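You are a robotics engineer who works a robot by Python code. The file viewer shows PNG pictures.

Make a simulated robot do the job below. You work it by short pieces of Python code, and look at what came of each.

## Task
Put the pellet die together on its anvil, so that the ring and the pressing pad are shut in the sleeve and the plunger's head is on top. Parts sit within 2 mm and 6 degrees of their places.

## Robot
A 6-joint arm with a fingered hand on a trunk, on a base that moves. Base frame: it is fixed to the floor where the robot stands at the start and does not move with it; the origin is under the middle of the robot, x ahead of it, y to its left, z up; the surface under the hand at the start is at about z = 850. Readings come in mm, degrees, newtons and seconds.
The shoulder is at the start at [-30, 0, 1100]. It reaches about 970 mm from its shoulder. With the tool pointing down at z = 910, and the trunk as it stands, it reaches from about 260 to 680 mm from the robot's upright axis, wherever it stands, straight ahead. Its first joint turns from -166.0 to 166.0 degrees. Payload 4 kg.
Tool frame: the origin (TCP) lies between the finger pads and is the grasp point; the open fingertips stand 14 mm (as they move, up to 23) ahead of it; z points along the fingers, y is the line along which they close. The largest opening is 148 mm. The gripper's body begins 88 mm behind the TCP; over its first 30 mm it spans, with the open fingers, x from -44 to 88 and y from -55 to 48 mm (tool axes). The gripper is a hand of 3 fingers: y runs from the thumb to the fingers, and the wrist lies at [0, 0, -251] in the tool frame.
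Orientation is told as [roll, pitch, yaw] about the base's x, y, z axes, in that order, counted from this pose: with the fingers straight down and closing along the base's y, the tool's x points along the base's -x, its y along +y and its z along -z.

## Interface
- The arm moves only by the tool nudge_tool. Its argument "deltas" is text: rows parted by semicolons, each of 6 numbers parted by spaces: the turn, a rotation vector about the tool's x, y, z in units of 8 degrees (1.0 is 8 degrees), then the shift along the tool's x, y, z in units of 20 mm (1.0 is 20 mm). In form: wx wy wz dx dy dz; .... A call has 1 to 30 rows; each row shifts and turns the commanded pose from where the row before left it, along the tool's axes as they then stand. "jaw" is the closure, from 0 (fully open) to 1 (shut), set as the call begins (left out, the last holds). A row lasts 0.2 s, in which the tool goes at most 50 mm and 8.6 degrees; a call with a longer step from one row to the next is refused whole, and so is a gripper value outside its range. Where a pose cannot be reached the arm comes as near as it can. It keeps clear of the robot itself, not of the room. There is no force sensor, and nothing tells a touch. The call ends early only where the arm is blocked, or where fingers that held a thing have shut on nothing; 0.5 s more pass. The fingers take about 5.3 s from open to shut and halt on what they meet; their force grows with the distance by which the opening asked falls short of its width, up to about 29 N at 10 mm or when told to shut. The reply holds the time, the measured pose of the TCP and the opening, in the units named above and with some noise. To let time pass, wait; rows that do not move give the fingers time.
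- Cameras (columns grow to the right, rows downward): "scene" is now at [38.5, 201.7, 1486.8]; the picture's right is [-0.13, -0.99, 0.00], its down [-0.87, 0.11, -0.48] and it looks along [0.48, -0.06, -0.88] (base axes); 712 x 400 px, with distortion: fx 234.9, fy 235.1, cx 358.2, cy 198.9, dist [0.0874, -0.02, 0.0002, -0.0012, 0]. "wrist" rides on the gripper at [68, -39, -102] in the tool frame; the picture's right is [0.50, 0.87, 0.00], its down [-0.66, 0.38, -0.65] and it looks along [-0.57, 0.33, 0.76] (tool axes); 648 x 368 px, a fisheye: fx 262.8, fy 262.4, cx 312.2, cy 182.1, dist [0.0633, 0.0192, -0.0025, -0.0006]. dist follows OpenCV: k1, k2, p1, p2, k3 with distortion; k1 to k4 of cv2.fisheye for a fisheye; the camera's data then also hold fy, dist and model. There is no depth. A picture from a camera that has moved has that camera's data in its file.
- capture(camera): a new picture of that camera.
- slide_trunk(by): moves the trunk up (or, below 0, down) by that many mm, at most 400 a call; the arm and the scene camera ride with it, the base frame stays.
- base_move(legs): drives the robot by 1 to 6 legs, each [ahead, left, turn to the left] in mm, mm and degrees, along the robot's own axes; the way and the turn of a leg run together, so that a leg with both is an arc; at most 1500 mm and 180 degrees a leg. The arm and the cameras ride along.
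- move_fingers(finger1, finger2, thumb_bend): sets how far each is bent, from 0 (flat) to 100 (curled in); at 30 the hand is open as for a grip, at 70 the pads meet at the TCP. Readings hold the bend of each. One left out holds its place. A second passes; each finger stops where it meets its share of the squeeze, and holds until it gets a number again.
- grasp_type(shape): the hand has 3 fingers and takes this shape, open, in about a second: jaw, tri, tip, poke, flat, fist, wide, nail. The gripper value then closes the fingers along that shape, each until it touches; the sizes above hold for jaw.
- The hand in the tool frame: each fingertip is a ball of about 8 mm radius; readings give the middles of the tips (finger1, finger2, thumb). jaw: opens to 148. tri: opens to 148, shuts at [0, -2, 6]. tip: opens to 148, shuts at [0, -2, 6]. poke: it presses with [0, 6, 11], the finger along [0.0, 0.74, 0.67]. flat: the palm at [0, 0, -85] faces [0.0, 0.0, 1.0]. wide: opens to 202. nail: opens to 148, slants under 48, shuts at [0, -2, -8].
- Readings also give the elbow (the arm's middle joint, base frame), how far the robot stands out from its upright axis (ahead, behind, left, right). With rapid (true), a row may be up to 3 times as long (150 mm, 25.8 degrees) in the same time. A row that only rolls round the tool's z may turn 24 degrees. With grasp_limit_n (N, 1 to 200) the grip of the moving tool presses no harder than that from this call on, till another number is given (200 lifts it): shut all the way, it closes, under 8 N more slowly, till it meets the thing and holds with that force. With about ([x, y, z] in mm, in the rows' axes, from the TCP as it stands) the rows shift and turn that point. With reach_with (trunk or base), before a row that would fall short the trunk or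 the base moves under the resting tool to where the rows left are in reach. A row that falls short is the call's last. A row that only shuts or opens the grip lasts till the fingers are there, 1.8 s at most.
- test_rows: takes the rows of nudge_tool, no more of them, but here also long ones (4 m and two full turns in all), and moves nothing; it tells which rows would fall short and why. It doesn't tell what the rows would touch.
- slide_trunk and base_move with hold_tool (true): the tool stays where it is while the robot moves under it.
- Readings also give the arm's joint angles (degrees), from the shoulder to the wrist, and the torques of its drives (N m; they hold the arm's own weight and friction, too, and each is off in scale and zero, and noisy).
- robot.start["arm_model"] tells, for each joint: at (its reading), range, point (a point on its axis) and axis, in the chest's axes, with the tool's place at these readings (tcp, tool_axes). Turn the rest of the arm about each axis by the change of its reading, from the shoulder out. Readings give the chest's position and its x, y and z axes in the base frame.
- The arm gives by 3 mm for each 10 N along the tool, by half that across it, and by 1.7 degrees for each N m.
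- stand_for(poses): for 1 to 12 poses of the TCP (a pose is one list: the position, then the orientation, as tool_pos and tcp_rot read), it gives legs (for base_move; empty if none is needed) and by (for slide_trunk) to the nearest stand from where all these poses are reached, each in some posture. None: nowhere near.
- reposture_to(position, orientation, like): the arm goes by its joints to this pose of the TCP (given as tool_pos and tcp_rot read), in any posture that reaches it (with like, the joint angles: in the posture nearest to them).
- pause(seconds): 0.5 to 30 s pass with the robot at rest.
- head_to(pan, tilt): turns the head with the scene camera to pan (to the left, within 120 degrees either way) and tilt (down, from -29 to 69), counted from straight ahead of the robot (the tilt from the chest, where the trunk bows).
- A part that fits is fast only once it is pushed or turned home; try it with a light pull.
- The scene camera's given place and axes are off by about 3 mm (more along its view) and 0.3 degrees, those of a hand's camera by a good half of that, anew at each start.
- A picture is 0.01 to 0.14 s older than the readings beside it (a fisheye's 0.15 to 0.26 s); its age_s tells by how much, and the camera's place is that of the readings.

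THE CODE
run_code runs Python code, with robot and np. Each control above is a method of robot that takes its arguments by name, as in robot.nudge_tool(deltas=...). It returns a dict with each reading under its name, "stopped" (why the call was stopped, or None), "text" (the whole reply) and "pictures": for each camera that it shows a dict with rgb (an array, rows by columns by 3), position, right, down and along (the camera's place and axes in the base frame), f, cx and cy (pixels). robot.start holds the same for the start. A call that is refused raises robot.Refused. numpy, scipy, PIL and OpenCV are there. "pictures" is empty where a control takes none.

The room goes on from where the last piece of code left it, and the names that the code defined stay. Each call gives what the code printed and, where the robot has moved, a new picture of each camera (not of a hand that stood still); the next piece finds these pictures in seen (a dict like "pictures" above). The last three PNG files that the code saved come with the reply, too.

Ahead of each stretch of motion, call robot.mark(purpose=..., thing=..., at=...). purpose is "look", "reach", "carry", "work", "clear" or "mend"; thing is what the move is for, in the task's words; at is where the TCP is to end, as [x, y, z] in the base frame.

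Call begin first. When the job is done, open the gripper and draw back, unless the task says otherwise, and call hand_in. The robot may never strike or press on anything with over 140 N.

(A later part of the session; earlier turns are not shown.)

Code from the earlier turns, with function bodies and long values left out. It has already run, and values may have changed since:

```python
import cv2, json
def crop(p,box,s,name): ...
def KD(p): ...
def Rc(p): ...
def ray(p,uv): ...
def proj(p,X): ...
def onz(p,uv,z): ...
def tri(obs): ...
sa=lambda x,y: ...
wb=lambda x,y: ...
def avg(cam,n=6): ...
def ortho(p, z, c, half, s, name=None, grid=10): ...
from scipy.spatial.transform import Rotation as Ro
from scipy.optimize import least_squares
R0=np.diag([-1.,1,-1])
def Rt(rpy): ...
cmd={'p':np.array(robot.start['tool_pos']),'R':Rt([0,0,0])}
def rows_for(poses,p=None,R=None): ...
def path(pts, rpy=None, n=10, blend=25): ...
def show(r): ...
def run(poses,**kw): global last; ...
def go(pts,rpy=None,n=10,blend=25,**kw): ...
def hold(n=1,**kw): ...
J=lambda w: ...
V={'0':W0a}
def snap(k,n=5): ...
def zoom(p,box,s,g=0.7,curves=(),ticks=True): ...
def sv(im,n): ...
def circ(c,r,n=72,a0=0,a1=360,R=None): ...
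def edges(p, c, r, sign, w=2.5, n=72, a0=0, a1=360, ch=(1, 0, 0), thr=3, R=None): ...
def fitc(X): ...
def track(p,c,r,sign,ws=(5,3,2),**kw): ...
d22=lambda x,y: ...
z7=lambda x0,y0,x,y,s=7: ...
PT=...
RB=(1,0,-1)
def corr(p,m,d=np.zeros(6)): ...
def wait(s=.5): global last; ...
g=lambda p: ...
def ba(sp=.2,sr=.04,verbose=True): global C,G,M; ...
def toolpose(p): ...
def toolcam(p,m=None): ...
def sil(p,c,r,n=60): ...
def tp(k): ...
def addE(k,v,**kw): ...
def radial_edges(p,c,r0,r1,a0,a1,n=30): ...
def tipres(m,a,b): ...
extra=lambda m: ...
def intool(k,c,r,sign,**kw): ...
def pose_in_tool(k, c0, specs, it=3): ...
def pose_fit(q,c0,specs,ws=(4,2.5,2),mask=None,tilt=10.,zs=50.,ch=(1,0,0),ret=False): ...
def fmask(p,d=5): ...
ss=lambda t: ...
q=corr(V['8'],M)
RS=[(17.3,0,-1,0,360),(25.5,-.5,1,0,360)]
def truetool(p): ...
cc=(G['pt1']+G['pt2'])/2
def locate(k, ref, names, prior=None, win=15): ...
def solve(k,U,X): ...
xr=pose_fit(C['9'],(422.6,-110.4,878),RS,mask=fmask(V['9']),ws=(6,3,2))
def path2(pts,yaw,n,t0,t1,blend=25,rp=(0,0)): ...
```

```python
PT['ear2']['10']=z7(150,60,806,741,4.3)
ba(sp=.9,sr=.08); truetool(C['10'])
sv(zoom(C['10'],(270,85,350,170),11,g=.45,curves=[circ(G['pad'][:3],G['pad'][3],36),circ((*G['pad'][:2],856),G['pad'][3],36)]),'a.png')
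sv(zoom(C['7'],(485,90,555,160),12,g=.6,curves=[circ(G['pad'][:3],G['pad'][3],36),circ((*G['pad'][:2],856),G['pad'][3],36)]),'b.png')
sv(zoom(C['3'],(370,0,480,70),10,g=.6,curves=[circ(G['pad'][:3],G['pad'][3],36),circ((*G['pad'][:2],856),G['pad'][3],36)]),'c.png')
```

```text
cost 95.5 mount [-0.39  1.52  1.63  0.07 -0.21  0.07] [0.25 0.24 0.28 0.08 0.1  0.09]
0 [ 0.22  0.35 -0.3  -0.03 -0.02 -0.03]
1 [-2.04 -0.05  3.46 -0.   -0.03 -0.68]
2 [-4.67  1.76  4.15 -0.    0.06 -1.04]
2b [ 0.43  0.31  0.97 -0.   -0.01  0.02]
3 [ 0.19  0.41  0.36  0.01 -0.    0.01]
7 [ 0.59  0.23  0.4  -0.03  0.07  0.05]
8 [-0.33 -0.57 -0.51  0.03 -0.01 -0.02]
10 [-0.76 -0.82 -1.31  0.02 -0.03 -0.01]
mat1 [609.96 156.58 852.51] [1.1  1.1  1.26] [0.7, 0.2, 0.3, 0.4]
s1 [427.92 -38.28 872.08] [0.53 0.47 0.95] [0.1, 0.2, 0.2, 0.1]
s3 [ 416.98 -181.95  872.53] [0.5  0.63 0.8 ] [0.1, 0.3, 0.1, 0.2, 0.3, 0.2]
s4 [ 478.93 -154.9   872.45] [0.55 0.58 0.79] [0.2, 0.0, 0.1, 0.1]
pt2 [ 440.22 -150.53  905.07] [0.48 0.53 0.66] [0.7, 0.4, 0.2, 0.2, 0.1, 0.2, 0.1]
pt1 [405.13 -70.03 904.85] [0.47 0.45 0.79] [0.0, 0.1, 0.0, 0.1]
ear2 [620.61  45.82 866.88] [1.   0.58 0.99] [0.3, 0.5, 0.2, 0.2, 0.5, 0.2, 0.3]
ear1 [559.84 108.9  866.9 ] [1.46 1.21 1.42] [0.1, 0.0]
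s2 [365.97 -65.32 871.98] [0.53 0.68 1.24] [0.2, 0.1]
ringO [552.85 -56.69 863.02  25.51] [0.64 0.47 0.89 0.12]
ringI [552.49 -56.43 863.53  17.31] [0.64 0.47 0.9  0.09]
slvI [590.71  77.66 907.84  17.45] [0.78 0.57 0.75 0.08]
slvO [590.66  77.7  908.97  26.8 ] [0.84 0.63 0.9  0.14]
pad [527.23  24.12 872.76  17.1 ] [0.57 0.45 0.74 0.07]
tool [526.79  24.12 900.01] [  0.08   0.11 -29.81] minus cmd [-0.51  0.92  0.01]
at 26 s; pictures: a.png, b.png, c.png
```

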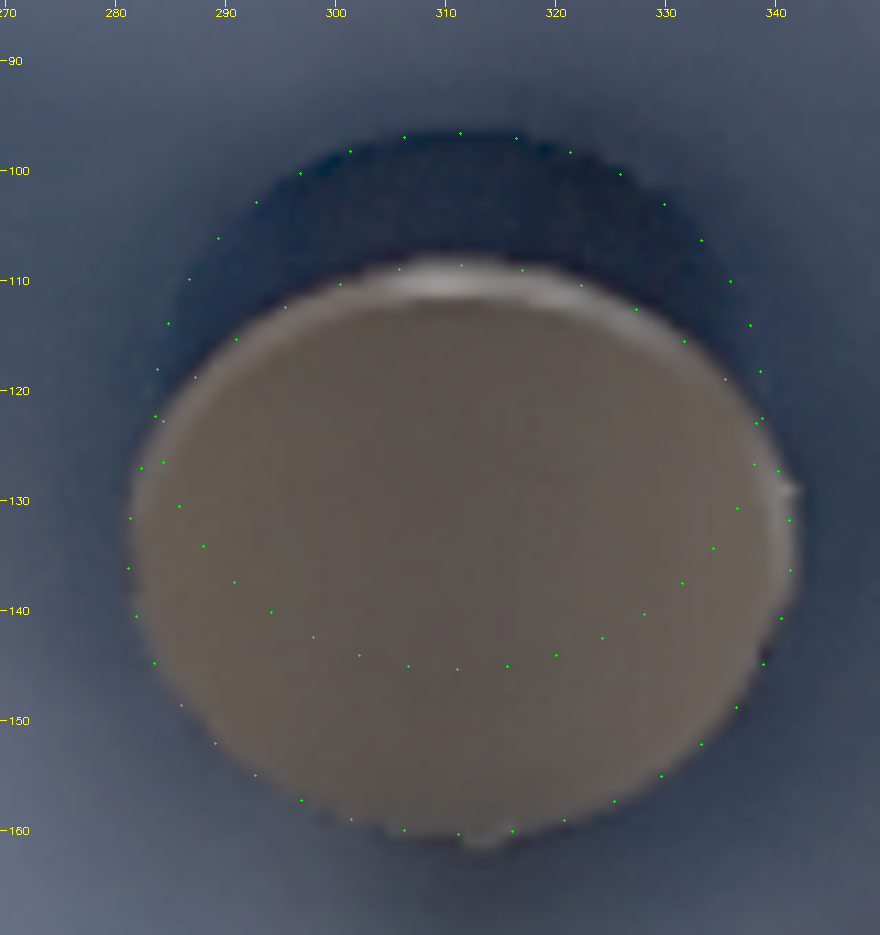

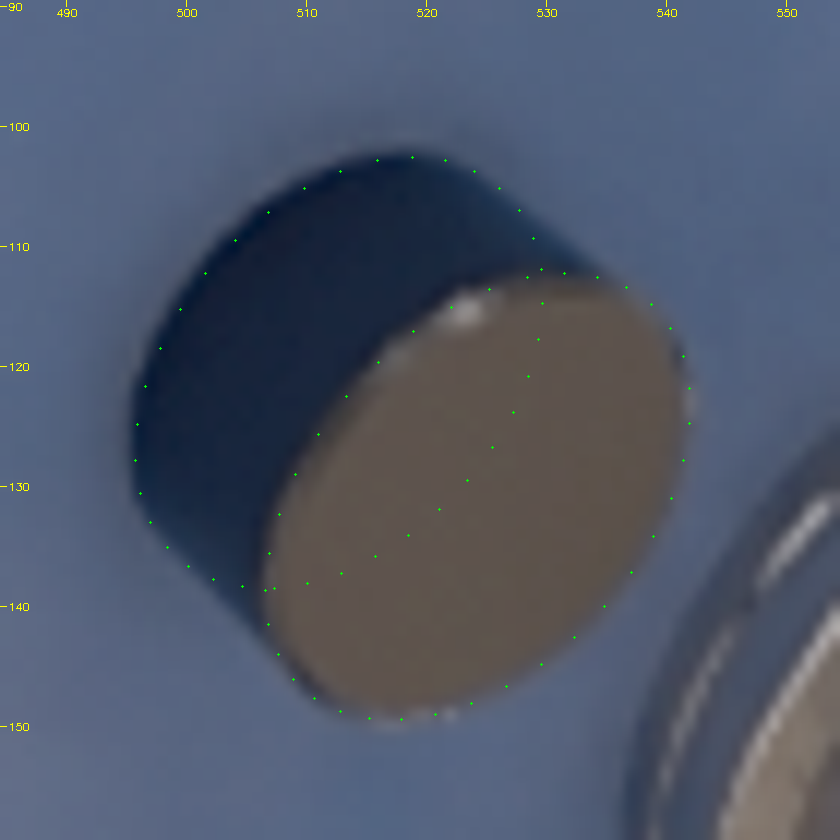

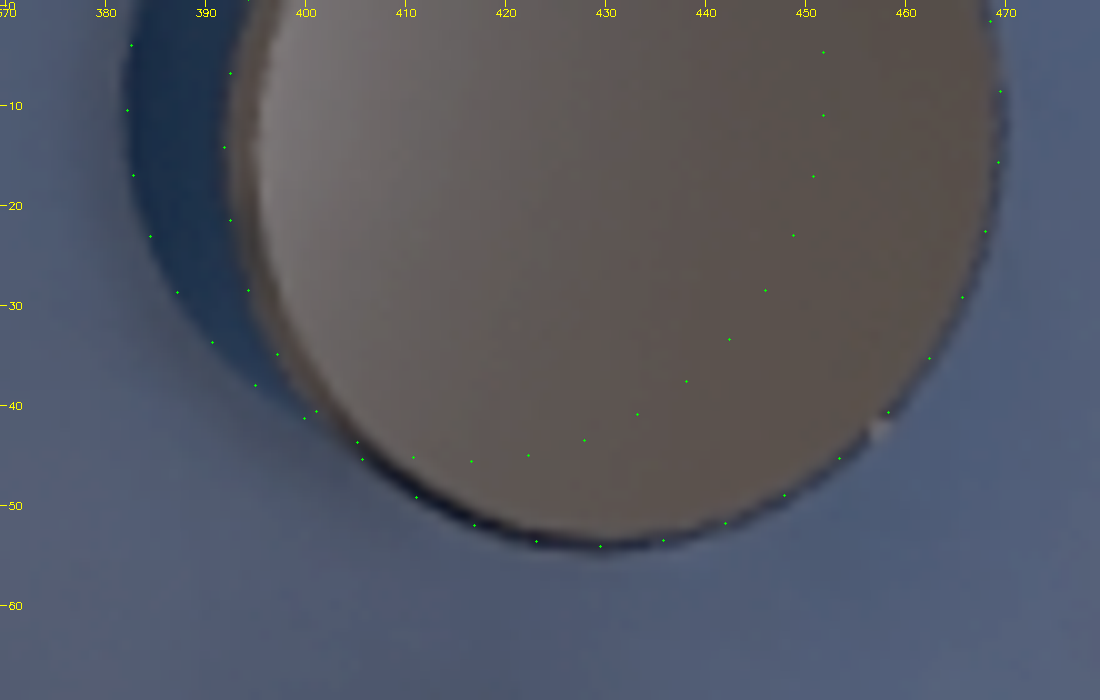

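```python
def ortho2(p,c,half,s,radii=(),gm=.55):
    q=dict(p);q['rgb']=(255*(p['rgb']/255.)**gm).astype(np.uint8)
    im=ortho(q,c[2],c,half,s,None,grid=0)
    for r in radii:
        for a in np.radians(np.arange(0,360,10)): cv2.circle(im,(int(half*s+r*s*np.cos(a)),int(half*s+r*s*np.sin(a))),1,(0,255,0),-1)
    return im
A=ortho2(C['9'],xr[:3],29,11,(17.3,25.5));B=ortho2(C['3'],G['ringI'][:3],29,11,(17.3,25.5));D=ortho2(C['2b'],G['ringI'][:3],29,11,(17.3,25.5))
E_=ortho2(C['10'],G['pad'][:3],29,11,(17.3,))
sv(np.vstack([np.hstack([A,B]),np.hstack([D,E_])]),'a.png')
sv(np.hstack([ortho2(C[v],G['slvI'][:3],31,10,(17.3,26.8)) for v in('2b','10')]),'b.png')
```

```text
Traceback (most recent call last):
  File "code31", line 8, in <module>
    A=ortho2(C['9'],xr[:3],29,11,(17.3,25.5));B=ortho2(C['3'],G['ringI'][:3],29,11,(17.3,25.5));D=ortho2(C['2b'],G['ringI'][:3],29,11,(17.3,25.5))
             ~^^^^^
KeyError: '9'
at 26 s; pictures: none, as the robot has not moved
```

```python
locate('9','8',['s2','s3']); xr=pose_fit(C['9'],(422.2,-110.3,878),RS,mask=fmask(V['9']))
A=ortho2(C['9'],xr[:3],29,11,(17.3,25.5));B=ortho2(C['3'],G['ringI'][:3],29,11,(17.3,25.5));D=ortho2(C['2b'],G['ringI'][:3],29,11,(17.3,25.5))
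E_=ortho2(C['10'],G['pad'][:3],29,11,(17.3,))
sv(np.vstack([np.hstack([A,B]),np.hstack([D,E_])]),'a.png')
sv(np.hstack([ortho2(C[v],G['slvI'][:3],31,10,(17.3,26.8)) for v in('2b','10')]),'b.png')
```

```text
shift [-0.98  0.16 -0.03  0.01 -0.   -0.06] res px [ 0.  -0.2  0.   0.1]
tool [ 422.55 -110.68  889.01] [ 0.19 -0.17 -6.71] minus cmd [-104.75 -133.88  -10.99]
pose [ 422.04 -110.33  878.27   -0.4    -0.72] n [120, 95] res 0.13
at 26 s; pictures: a.png, b.png
```

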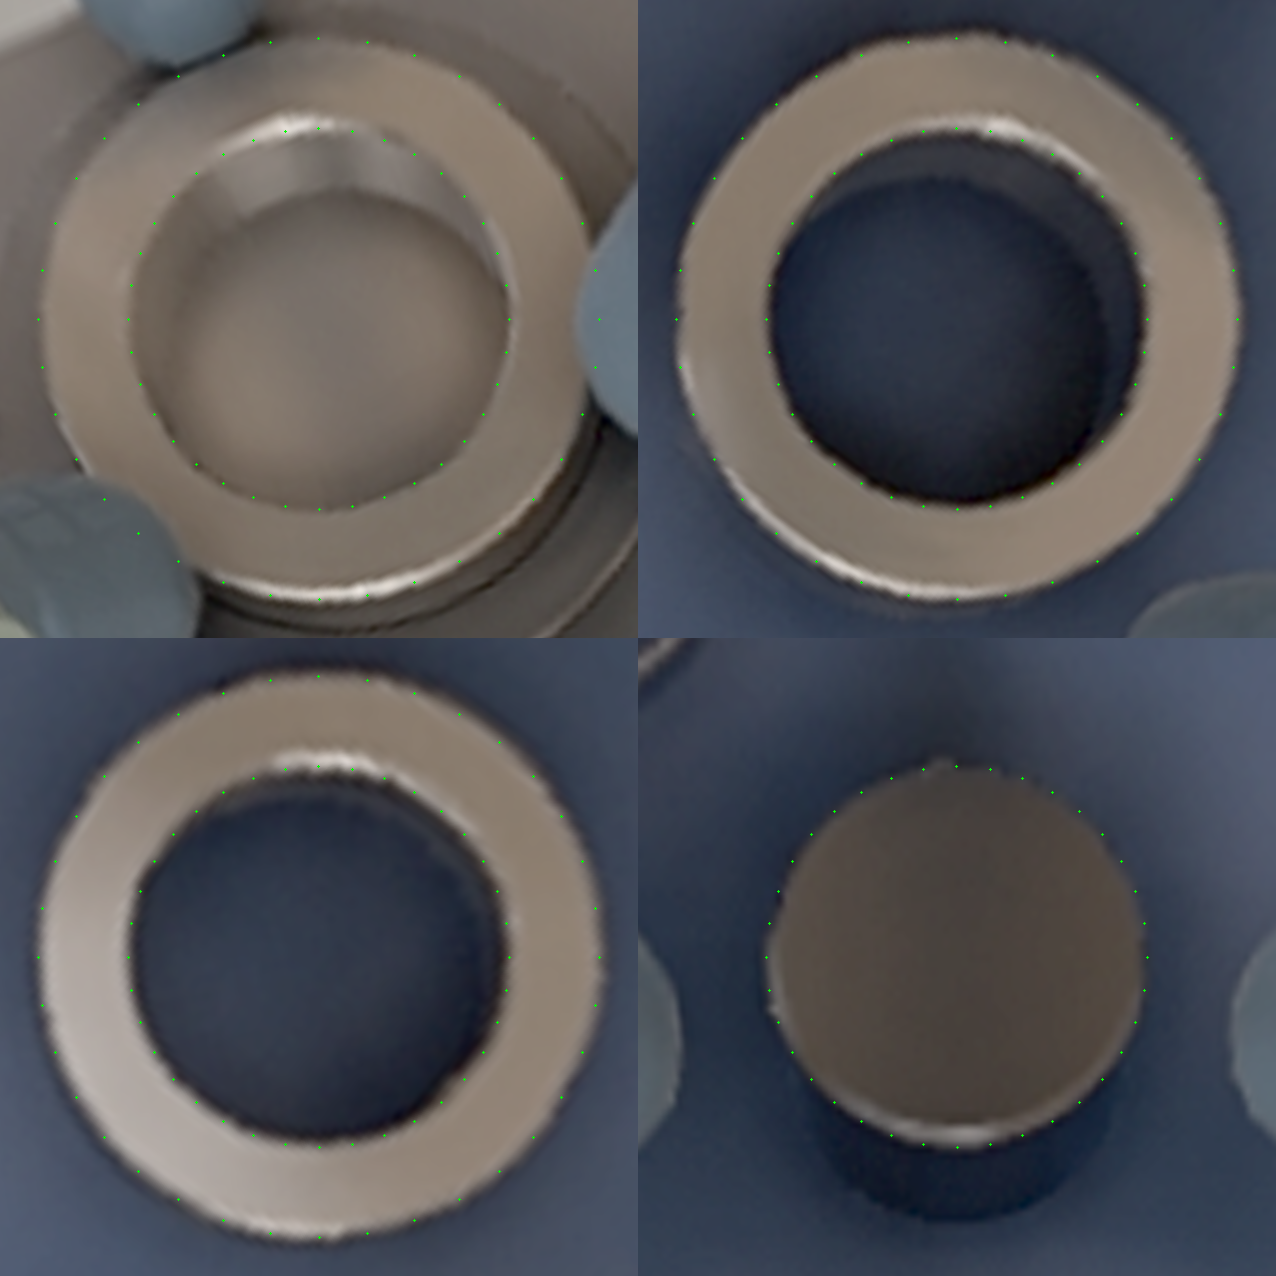

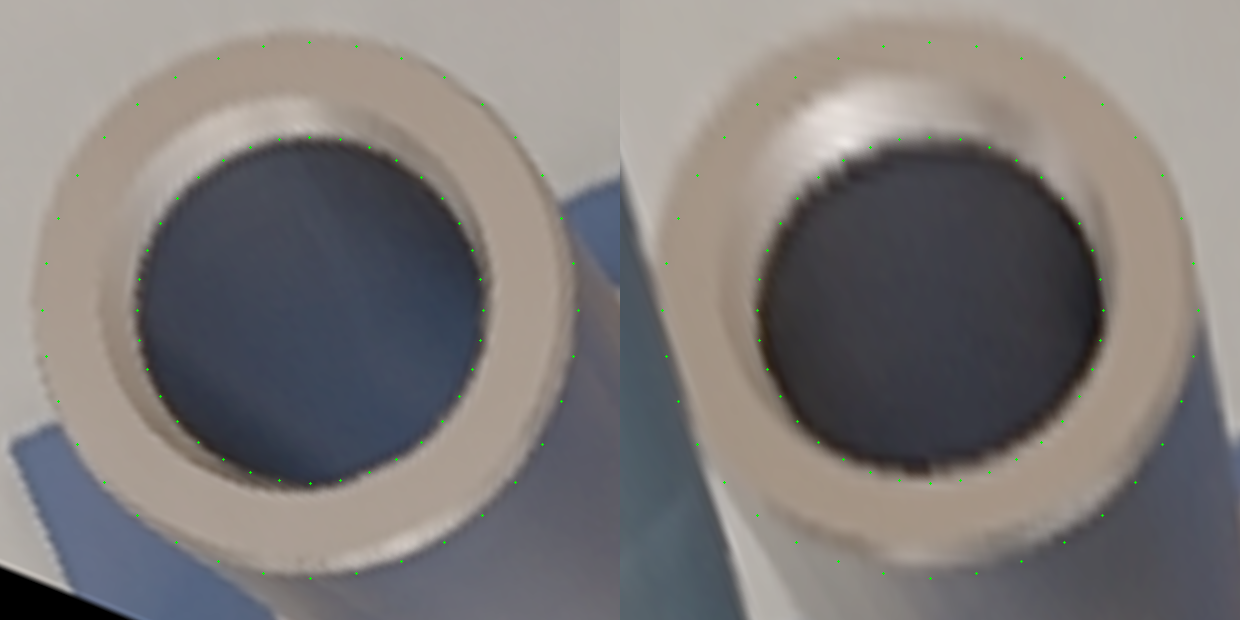

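```python
robot.mark(purpose='reach',thing='pressing pad',at=[527.2,24.1,874.3])
go([(527.7,23.2,874.3)],n=4,jaw=J(42))
hold(1,jaw=1,grasp_limit_n=12); snap('11'); tp('11')
PS=[(17.1,0,1,0,360)]
x11=pose_fit(toolcam(V['11']),(0,0,1.5),PS,ch=RB,mask=None)
robot.mark(purpose='carry',thing='pressing pad',at=[422.2,-110.3,894])
go([(527.7,23.2,890)],n=4); wait(); snap('12'); tp('12')
x12=pose_fit(toolcam(V['12']),x11[:3],PS,ch=RB,mask=None)
sv(np.vstack([zoom(V[k],(220,95,405,210),6) for k in('11','12')]),'a.png')
```

```text
t 27.3 stopped None pos [528.6, 24.4, 874.9] rot [0.0, 0.1, -29.8] cmd [527.7  23.2 874.3] w 41.3 tips [[25.1, 13.9, 6.3], [-25.5, 14.3, 6.0], [-0.6, -28.8, 5.8]] 
 tq [-0.02, -22.28, -0.07, -5.55, 0.04, 0.01, 0.09] q [-2.4, 35.3, 0.0, 90.6, -0.4, 45.5, -57.5] chest [-60.0, 0.3, 1104.6]
t 28.5 stopped None pos [528.4, 24.0, 875.1] rot [0.0, 0.1, -29.8] cmd [527.7  23.2 874.3] w 29.8 tips [[19.6, 11.7, 5.6], [-19.4, 10.5, 5.9], [0.2, -22.5, 6.0]] 
 tq [-1.01, -22.15, -0.19, -5.55, 0.16, 0.13, 0.2] q [-2.4, 35.3, 0.0, 90.6, -0.4, 45.4, -57.5] chest [-60.2, 0.2, 1104.6]
tool by camera [529.27  23.85 874.96] [  0.04   0.15 -29.79]
pose [-0.14  0.28  4.48 -0.9  -2.05] n [114] res 0.11
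t 29.8 stopped None pos [528.4, 23.7, 893.2] rot [0.0, 0.1, -29.8] cmd [527.7  23.2 890. ] w 30.1 tips [[20.9, 12.4, 5.0], [-18.9, 11.9, 5.4], [0.2, -22.5, 6.0]] 
 tq [-0.18, -22.73, -0.06, -6.02, 0.04, 0.15, 0.12] q [-2.4, 33.7, 0.0, 90.4, -0.4, 47.2, -57.5] chest [-60.0, 0.3, 1104.6]
t 30.3 stopped None pos [528.4, 23.7, 893.2] rot [0.0, 0.1, -29.8] cmd [527.7  23.2 890. ] w 30.0 tips [[20.9, 12.4, 5.0], [-18.9, 11.9, 5.4], [0.2, -22.5, 6.0]] 
 tq [-0.18, -22.21, -0.17, -5.91, 0.03, 0.07, 0.12] q [-2.4, 33.7, 0.0, 90.4, -0.4, 47.2, -57.5] chest [-60.0, 0.3, 1104.6]
tool by camera [528.64  24.98 892.19] [  0.03   0.03 -29.82]
pose [ 0.42  0.41  3.33 -1.95 -1.86] n [101] res 0.06
at 30 s; pictures: scene, wrist, a.png
```

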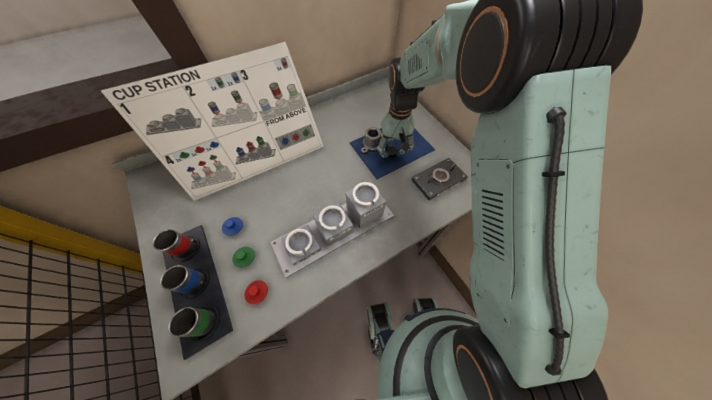

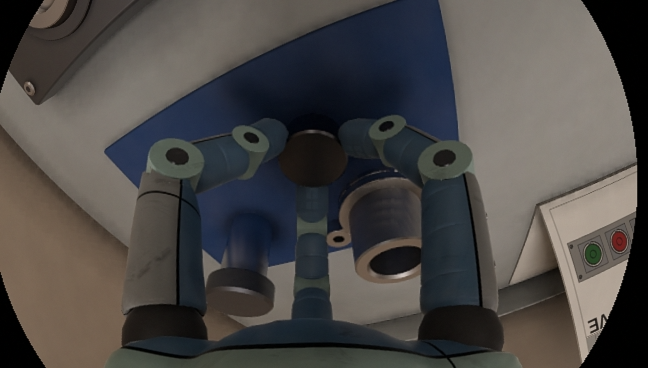

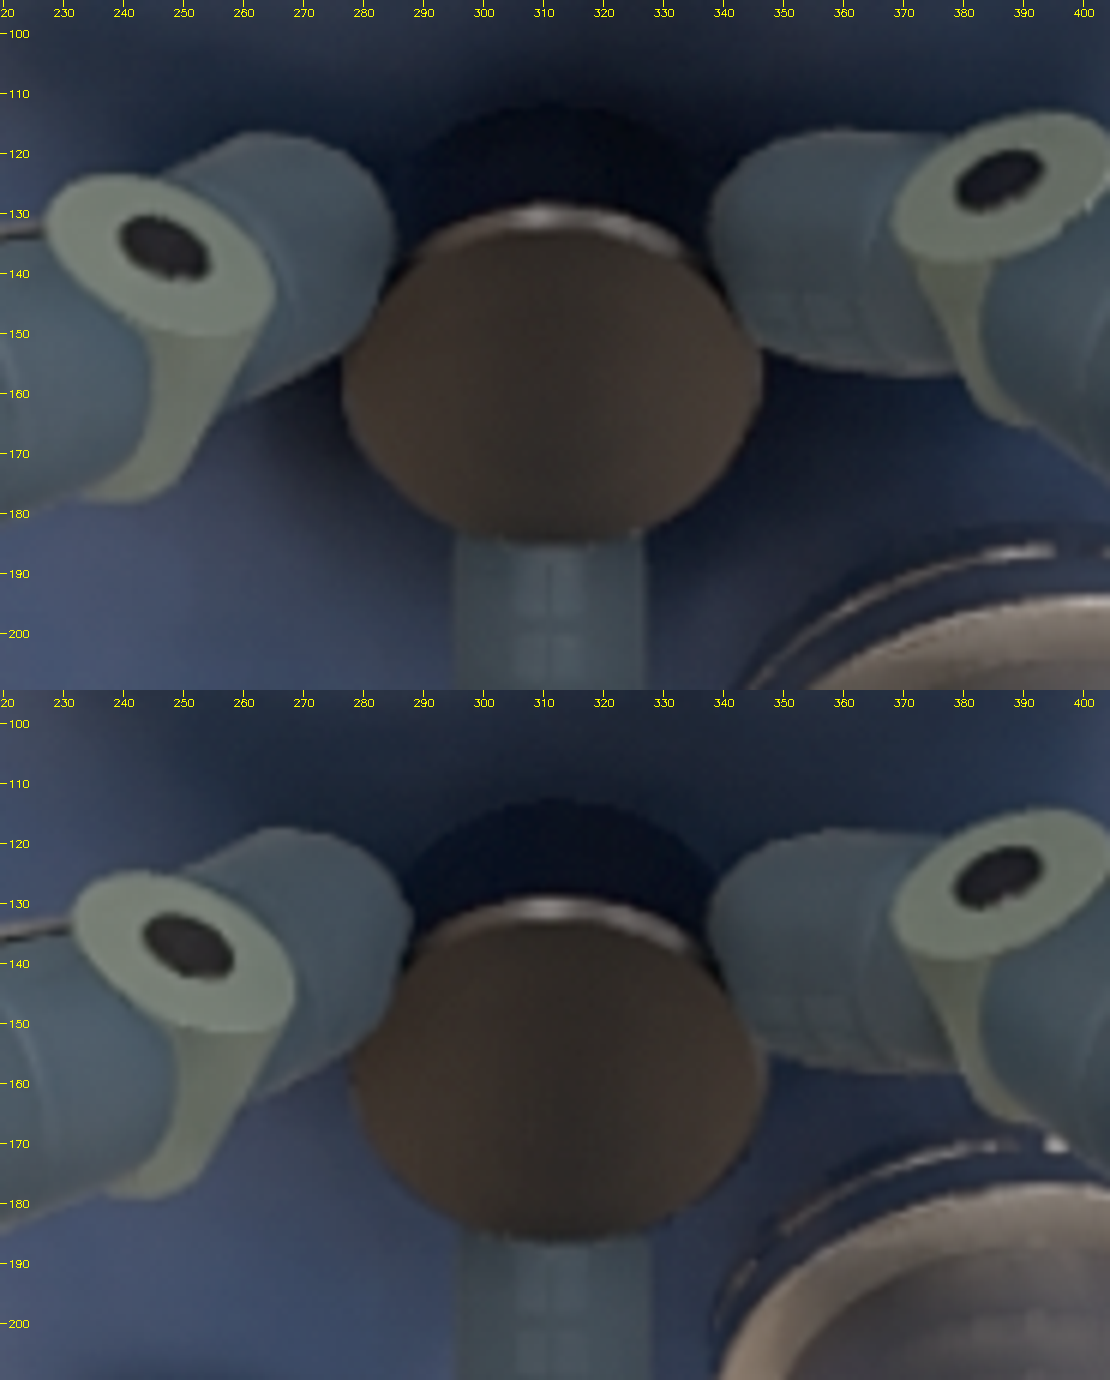

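```python
run(path2([(527.7,23.2,940),(422.4,-111.8,940),(422.4,-111.8,906)],-6.6,14,.25,.75,blend=25)); wait(); snap('13'); tp('13')
x13=pose_fit(toolcam(V['13']),x12[:3],PS,ch=RB,mask=None)
locate('13','8',['s2','s3'])
sv(zoom(C['13'],(170,40,460,240),5,curves=[circ(xr[:3],25.5),circ(xr[:3],17.3)]+[circ(G[k],2.5,12) for k in('pt1','pt2','s1','s2','s3','s4')]),'a.png')
```

```text
t 33.3 stopped None pos [422.1, -110.0, 906.6] rot [0.1, 0.0, -6.5] cmd [ 422.4 -111.8  906. ] w 30.0 tips [[20.9, 12.4, 5.0], [-17.4, 10.6, 5.2], [0.2, -22.5, 6.0]] 
 tq [0.57, -18.77, -0.03, -5.0, 0.04, 0.0, 0.13] q [14.2, 21.6, 0.0, 111.3, 3.6, 38.6, -100.4] chest [-60.0, 0.3, 1104.6]
t 33.8 stopped None pos [422.2, -110.0, 906.9] rot [0.1, -0.1, -6.5] cmd [ 422.4 -111.8  906. ] w 30.0 tips [[20.9, 12.4, 5.0], [-17.4, 10.6, 5.2], [0.2, -22.5, 6.0]] 
 tq [0.71, -18.47, -0.05, -5.22, 0.02, 0.05, 0.11] q [14.2, 21.6, 0.0, 111.3, 3.6, 38.6, -100.3] chest [-60.0, 0.3, 1104.6]
tool by camera [ 423.93 -110.29  907.18] [ 0.06 -0.2  -6.48]
pose [-0.67  0.25  4.79 -1.26 -4.26] n [63] res 0.14
shift [-1.88  0.4   0.02 -0.01 -0.01  0.  ] res px [ 0.  0.  0. -0.]
tool [ 422.03 -109.87  907.19] [ 0.07 -0.18 -6.48] minus cmd [-0.37  1.93  1.19]
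at 34 s; pictures: scene, wrist, a.png
```

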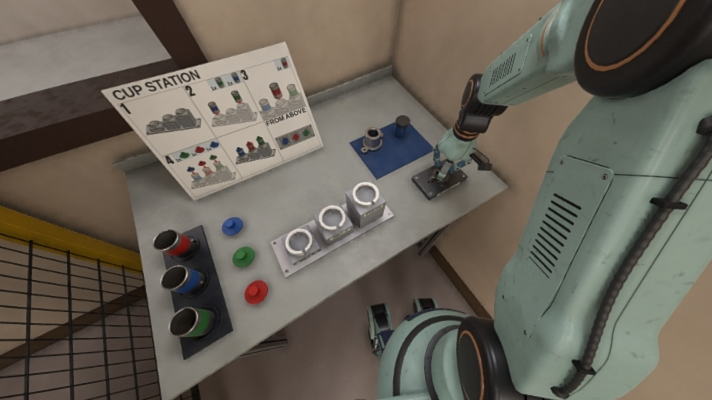

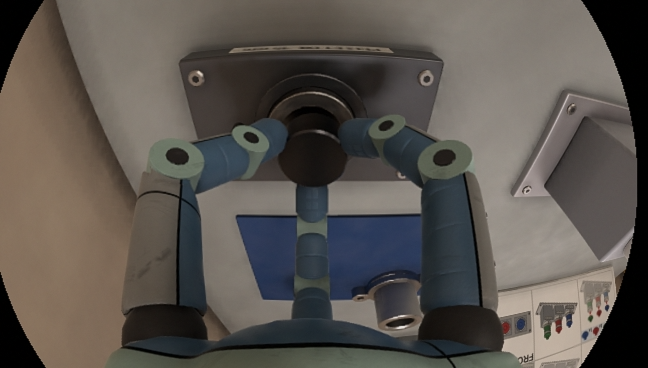

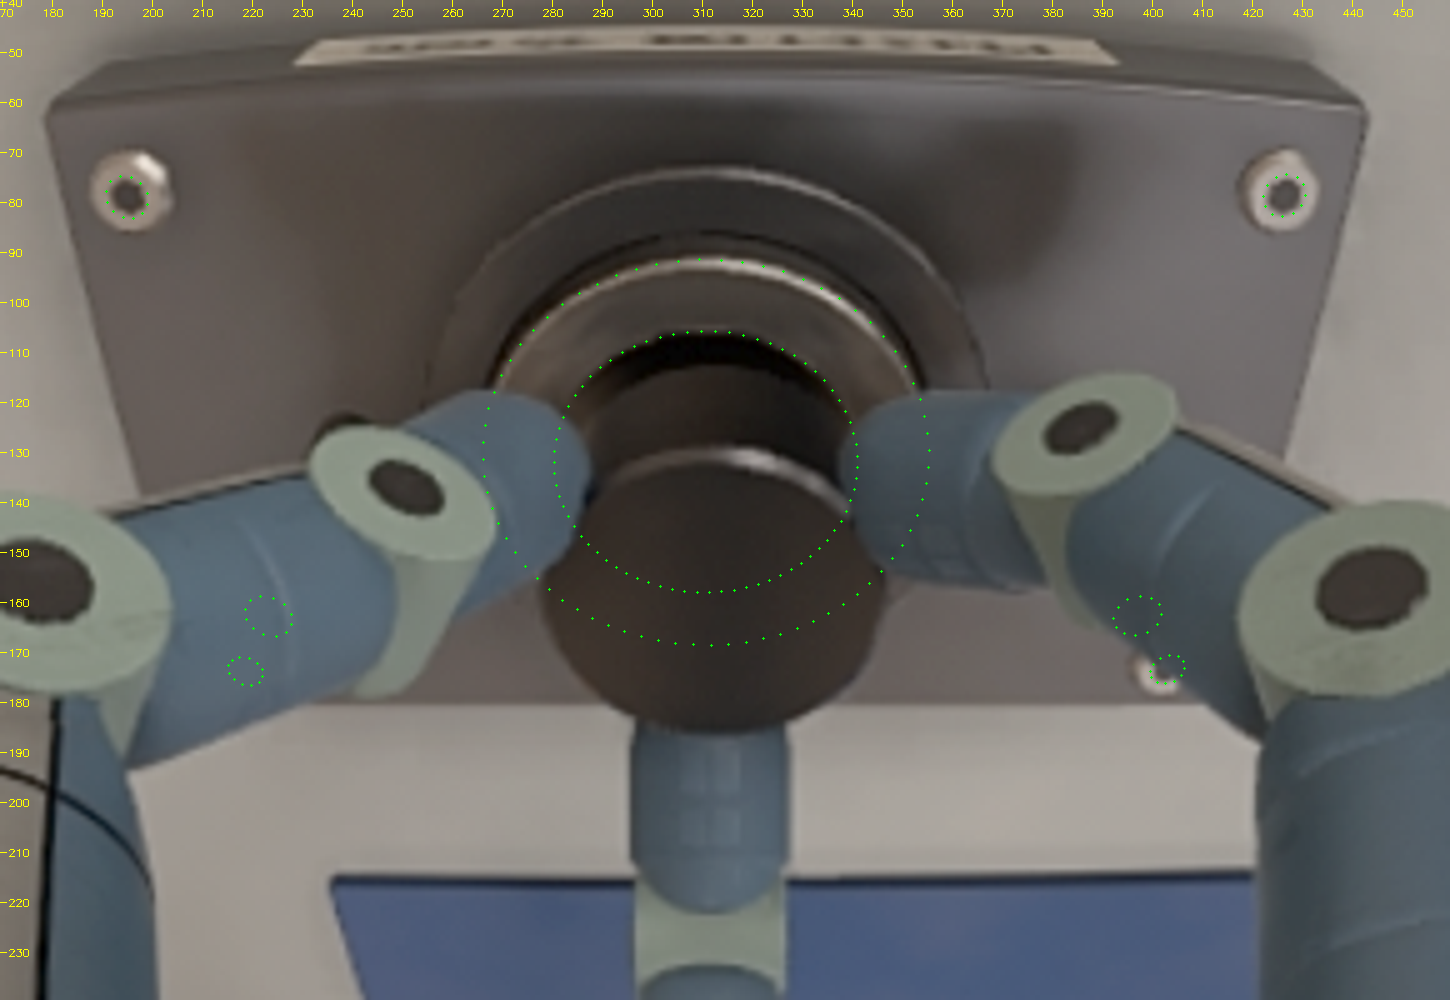

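```python
def padfit(k,z0=2.):
    q=toolcam(V[k]);c=np.array([0,0,z0])
    for w in(3,2):
        E1=edges(q,c+[0,0,.4],17.2,1,w,30,-70,10,ch=(1,0,0),thr=3)      # near side, foot of the chamfer
        E2=edges(q,c-[0,0,.4],16.5,1,w,40,110,190,ch=RB,thr=1.5) if k!='13' else edges(q,c-[0,0,.4],16.5,-1,w,30,118,182,ch=(0,0,1),thr=3)
        E3=edges(q,c+[0,0,16.8],17.2,-1 if k!='13' else 1,w+1,30,-65,5,ch=(0,.3,.7) if k!='13' else (1,0,0),thr=1)
        def f(c): return np.concatenate([np.hypot(*(onz(q,E,c[2]+dz)[:,:2]-c[:2]).T)-r for E,dz,r in((E1,.4,17.2),(E2,-.4,16.5))])
        c=least_squares(f,c,loss='cauchy',f_scale=.15).x
    o=[c]
    for z in(1.5,2.5,3.5): o.append(np.r_[least_squares(lambda u:f(np.r_[u,z]),c[:2],loss='cauchy',f_scale=.3).x,z,least_squares(lambda u:np.hypot(*(onz(q,E3,z+16.8)[:,:2]-u).T)-17.2,c[:2],loss='cauchy',f_scale=.2).x])
    print(k,*o,sep='\n   ')
for k in('11','12','13'): padfit(k)
t,R=truetool(C['13'])
E=edges(C['13'],xr[:3]-[0,0,.5],25.5,1,2,60,145,260);E2=edges(C['13'],xr[:3],17.3,-1,2,40,160,246)
u=least_squares(lambda u:np.r_[np.hypot(*(onz(C['13'],E,xr[2]-.5)[:,:2]-u).T)-25.6,np.hypot(*(onz(C['13'],E2,xr[2])[:,:2]-u).T)-17.3],xr[:2],loss='cauchy',f_scale=.2).x
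print('ring',u,'in tool',R.T@(np.r_[u,xr[2]]-t),R.T@(xr[:3]-t))
```

```text
11
   [ 0.5  -0.19  2.67]
   [ 1.27 -0.61  1.5   1.62 -0.81]
   [ 0.61 -0.24  2.5   1.21 -0.58]
   [-0.03  0.14  3.5   0.81 -0.34]
12
   [ 1.37 -0.16  1.1 ]
   [ 1.1  -0.01  1.5   1.34  0.01]
   [0.45 0.44 2.5  0.93 0.24]
   [-0.29  1.03  3.5   0.52  0.48]
13
   [ 1.57 -0.35  0.82]
   [ 1.2  -0.01  1.5   1.46 -0.12]
   [0.67 0.7  2.5  1.05 0.12]
   [0.13 0.41 3.5  0.64 0.35]
tool [ 422.03 -109.87  907.19] [ 0.07 -0.18 -6.48] minus cmd [-0.37  1.93  1.19]
ring [ 422.13 -110.37] in tool [-0.07 -0.52 28.92] [ 0.02 -0.5  28.92]
at 34 s; pictures: none, as the robot has not moved
```

```python
robot.mark(purpose='carry',thing='pressing pad',at=[422.9,-110.7,894.7])
p=cmd['p']+[.86,-.8,0]
run([(p+[0,0,-d],cmd['R']) for d in(2,5,7.5,9.5,11.2,12.4)]); wait(); snap('14')
t,R=locate('14','8',['s2','s3']);print('ring in tool',R.T@(xr[:3]-t))
sv(np.vstack([zoom(V[k],(220,70,405,200),6,g=.6) for k in('13','14')]),'a.png')
```

```text
t 35.3 stopped None pos [423.6, -111.8, 895.7] rot [0.1, -0.1, -6.5] cmd [ 423.26 -112.6   893.6 ] w 29.9 tips [[20.6, 11.1, 5.2], [-17.4, 10.6, 5.2], [0.2, -22.5, 6.0]] 
 tq [0.68, -18.22, -0.02, -4.86, 0.03, -0.01, 0.05] q [14.2, 23.1, 0.0, 111.3, 3.7, 37.0, -100.6] chest [-60.0, 0.3, 1104.6]
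t 35.8 stopped None pos [423.6, -111.8, 895.2] rot [0.1, -0.1, -6.5] cmd [ 423.26 -112.6   893.6 ] w 29.9 tips [[20.6, 11.1, 5.2], [-17.4, 10.6, 5.2], [0.2, -22.5, 6.0]] 
 tq [0.8, -18.42, -0.05, -4.91, -0.04, 0.02, 0.12] q [14.2, 23.2, 0.0, 111.3, 3.7, 36.9, -100.6] chest [-60.0, 0.3, 1104.6]
shift [-0.26  0.39  0.65  0.01  0.   -0.05] res px [ 0.1 -0.2 -0.   0.2]
tool [ 423.27 -111.22  894.55] [ 0.13 -0.09 -6.46] minus cmd [0.01 1.38 0.95]
ring in tool [ 1.34  0.71 16.28]
at 36 s; pictures: scene, wrist, a.png
```

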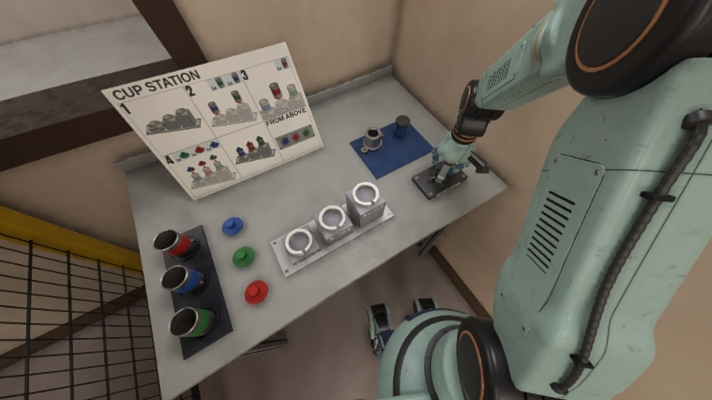

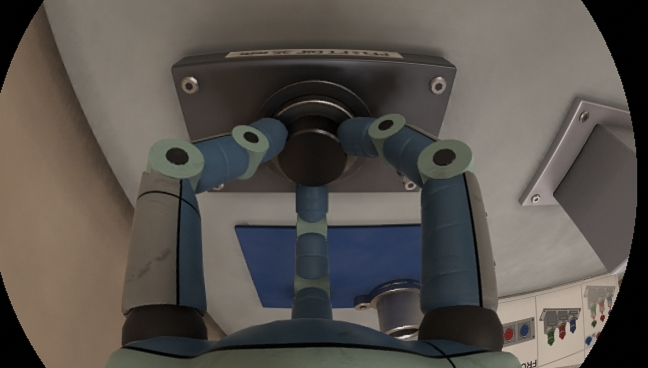

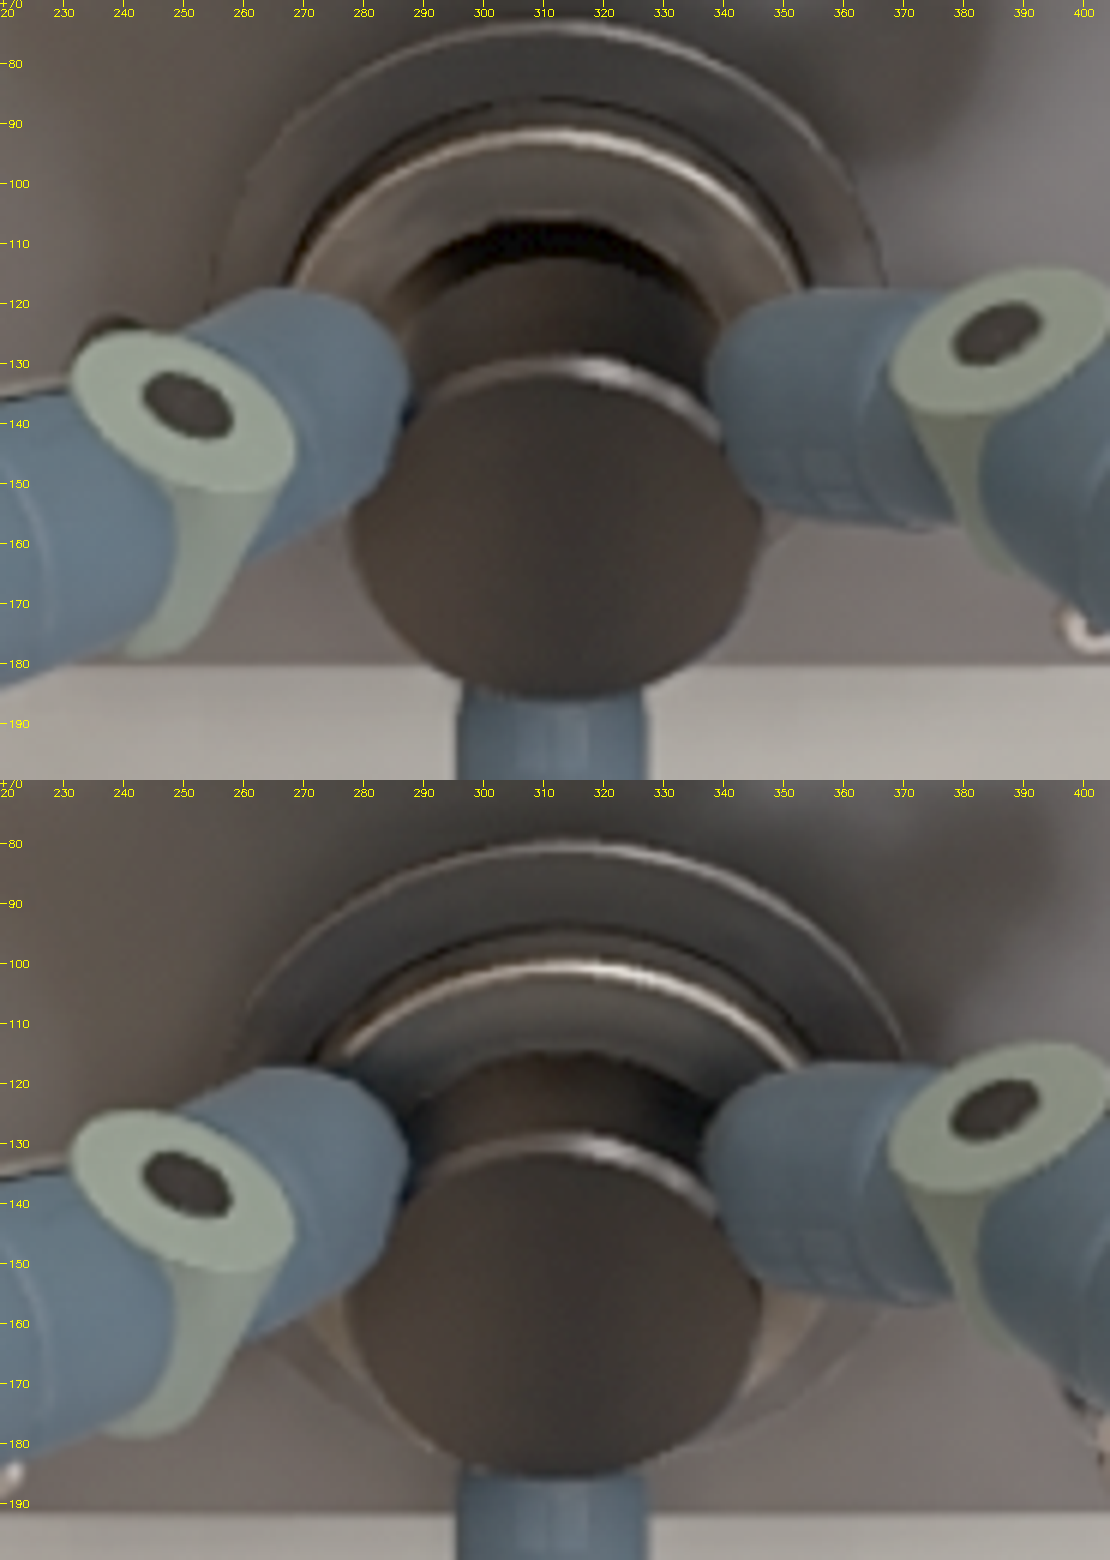

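```python
robot.mark(purpose='clear',thing='pressing pad',at=[423.2,-111.2,894.6])
hold(1,jaw=J(44)); wait(); snap('15')
t,R=locate('15','8',['s2','s3'])
def padworld(q,c):
    c=np.array(c,float);az=np.degrees(np.arctan2(*(q['position']-c)[1::-1]))
    for w in(4,2):
        E1=edges(q,c-[0,0,.4],17.2,1,w,30,az-40,az+40,thr=3);E2=edges(q,c+[0,0,.4],16.5,-1,w,60,az+100,az+260,thr=2)
        c=least_squares(lambda c:np.concatenate([np.hypot(*(onz(q,E,c[2]+dz)[:,:2]-c[:2]).T)-r for E,dz,r in((E1,-.4,17.2),(E2,.4,16.5))]),c,loss='cauchy',f_scale=.15).x
    print('pad top',c,len(E1),len(E2));return c
cp=padworld(C['15'],(422.2,-110.3,887.5))
sv(zoom(C['15'],(220,70,405,210),7,g=.6,curves=[circ((422.2,-110.3,887.3),17.2,36),circ(xr[:3],25.5,36)]),'a.png')
e=G['ear2']-G['ear1'];pn=G['pt2']-G['pt1'];print(np.degrees(np.arctan2(e[1],e[0])),np.degrees(np.arctan2(pn[1],pn[0])),(G['ear1']+G['ear2'])/2)
```

```text
t 36.8 stopped None pos [423.6, -111.9, 895.8] rot [0.1, -0.1, -6.5] cmd [ 423.26 -112.6   893.6 ] w 43.6 tips [[25.1, 15.0, 5.7], [-25.6, 14.6, 5.8], [0.5, -29.8, 5.8]] 
 tq [0.57, -17.74, -0.18, -4.71, 0.03, 0.05, 0.1] q [14.2, 23.1, 0.0, 111.3, 3.7, 37.0, -100.6] chest [-60.1, 0.3, 1104.6]
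t 37.3 stopped None pos [423.6, -111.8, 895.7] rot [0.1, -0.1, -6.5] cmd [ 423.26 -112.6   893.6 ] w 44.0 tips [[25.1, 15.0, 5.7], [-25.6, 14.6, 5.8], [0.5, -29.8, 5.8]] 
 tq [0.65, -17.8, -0.12, -4.82, -0.03, 0.04, 0.11] q [14.2, 23.2, 0.0, 111.3, 3.7, 37.0, -100.6] chest [-60.1, 0.3, 1104.6]
shift [-0.17  0.41  0.12  0.01  0.   -0.05] res px [ 0.  -0.2  0.   0.2]
tool [ 423.29 -111.21  894.53] [ 0.12 -0.1  -6.46] minus cmd [0.03 1.39 0.93]
pad top [ 422.68 -110.86  887.65] 29 48
-46.071638125841126 -66.44825512807365 [590.22  77.36 866.89]
at 37 s; pictures: scene, wrist, a.png
```

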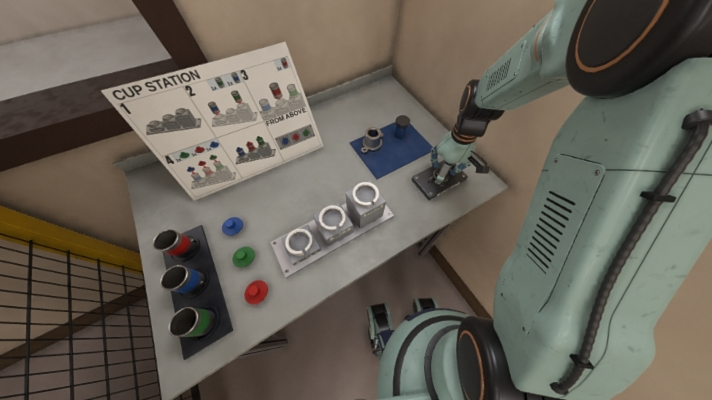

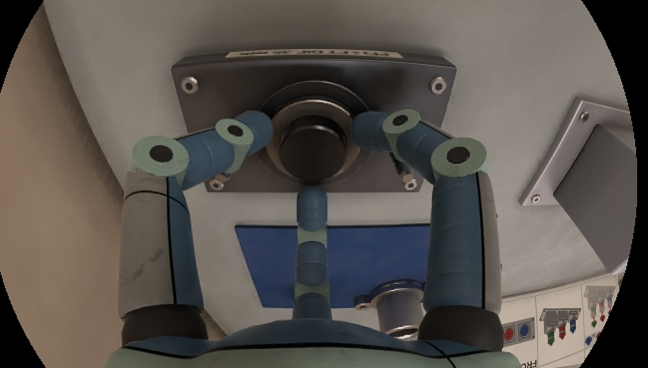

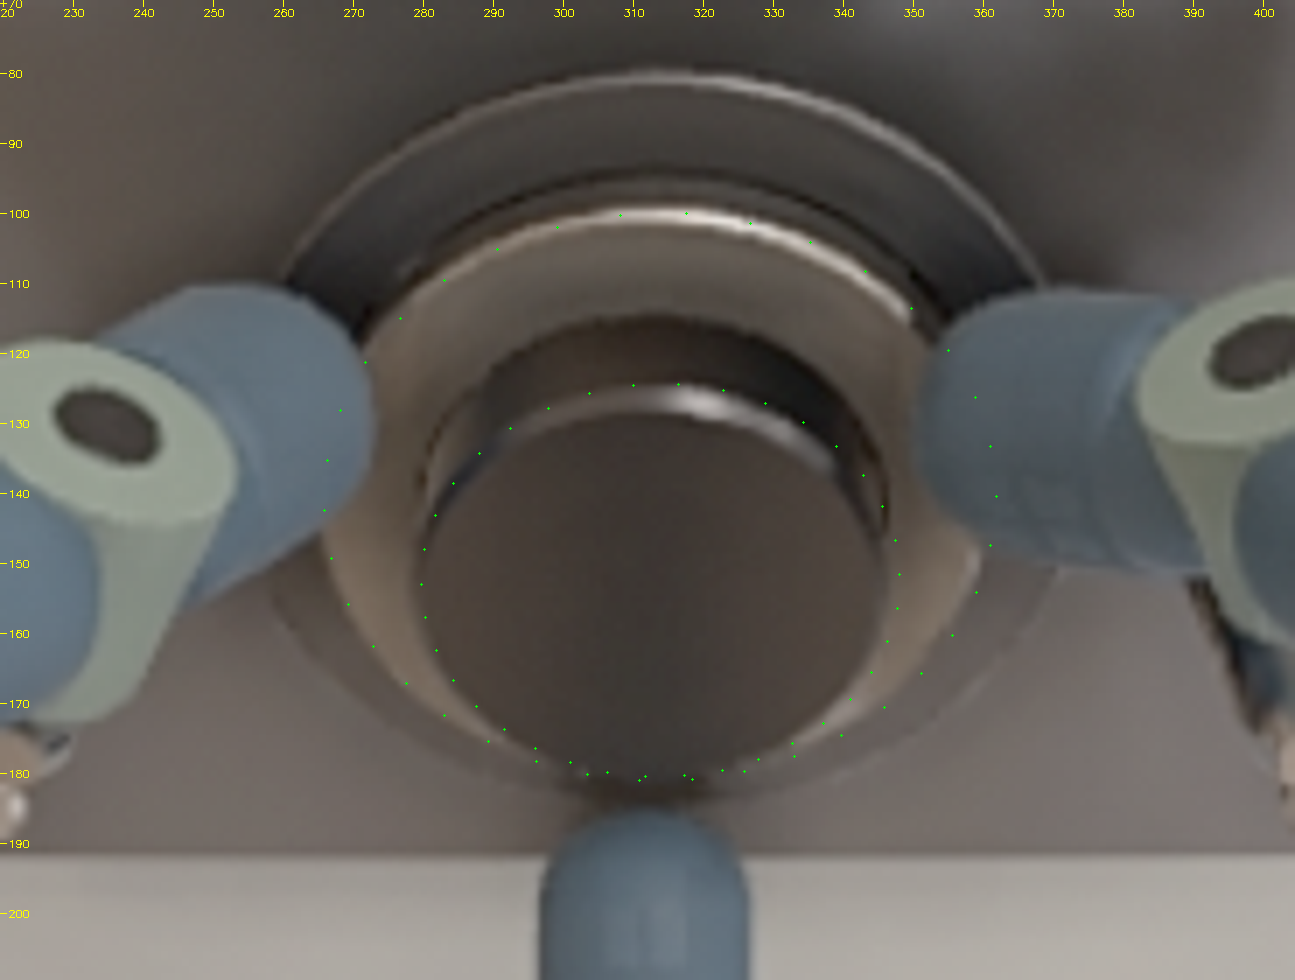

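```python
q=toolcam(V['10']);cv=[]
for rel in(30,90):
    for sgn in(0,180):
        a=np.radians(-30+rel+sgn);cv+=[circ((44*np.cos(a),44*np.sin(a),34),r,24) for r in(4.5,10.5)]
cv+=[circ((0,0,-8.8),27),circ((0,0,34),27)]
sv(zoom(q,(180,40,450,240),4.5,curves=cv),'a.png')
```

```text
at 37 s; pictures: a.png
```

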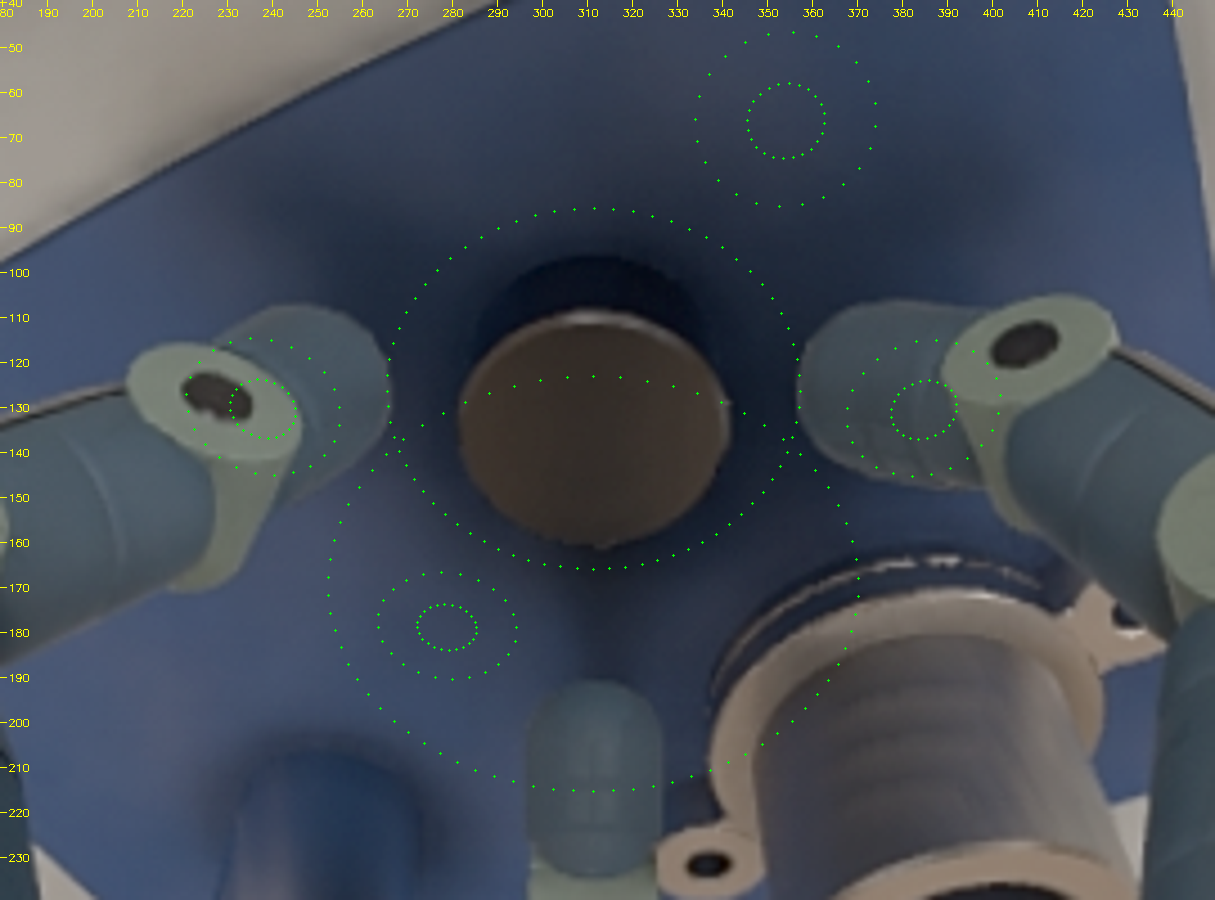

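```python
robot.mark(purpose='reach',thing='sleeve',at=[590.6,77.6,901])
run(path2([(423.3,-112.6,955),(590.8,76.8,955),(590.8,76.8,930)],-46.1,15,.2,.85,blend=28),jaw=J(72)); wait(); snap('16'); tp('16')
addE('slvI','16');addE('slvO','16')
sv(zoom(corr(V['16'],M),(220,30,410,210),6,curves=[circ(G['slvI'][:3],17.5,36),circ(G['ear1'],4.5,16),circ(G['ear2'],4.5,16)]),'a.png')
```

```text
t 40.5 stopped None pos [591.7, 78.6, 932.7] rot [0.0, 0.0, -45.9] cmd [590.8  76.8 930. ] w 71.0 tips [[38.2, 21.9, 6.5], [-37.7, 22.2, 6.0], [-0.1, -43.8, 6.0]] 
 tq [0.02, -24.4, 0.06, -6.17, 0.14, 0.01, 0.04] q [-7.4, 40.1, 0.0, 70.3, -1.4, 61.0, -36.1] chest [-60.0, 0.3, 1104.6]
t 41.0 stopped None pos [591.5, 78.4, 932.9] rot [0.0, 0.0, -45.9] cmd [590.8  76.8 930. ] w 71.0 tips [[38.2, 21.9, 6.5], [-37.7, 22.2, 6.0], [-0.1, -43.8, 6.0]] 
 tq [-0.53, -24.05, 0.02, -6.22, 0.07, 0.1, 0.13] q [-7.4, 40.1, 0.0, 70.3, -1.4, 60.9, -36.1] chest [-60.1, 0.3, 1104.6]
tool by camera [590.93  76.83 932.47] [ -0.07  -0.01 -45.85]
slvI 16 [590.91  76.87 907.84] 17.87 71 0.19
slvO 16 [591.15  76.57 908.97] 26.82 71 0.12
at 41 s; pictures: scene, wrist, a.png
```

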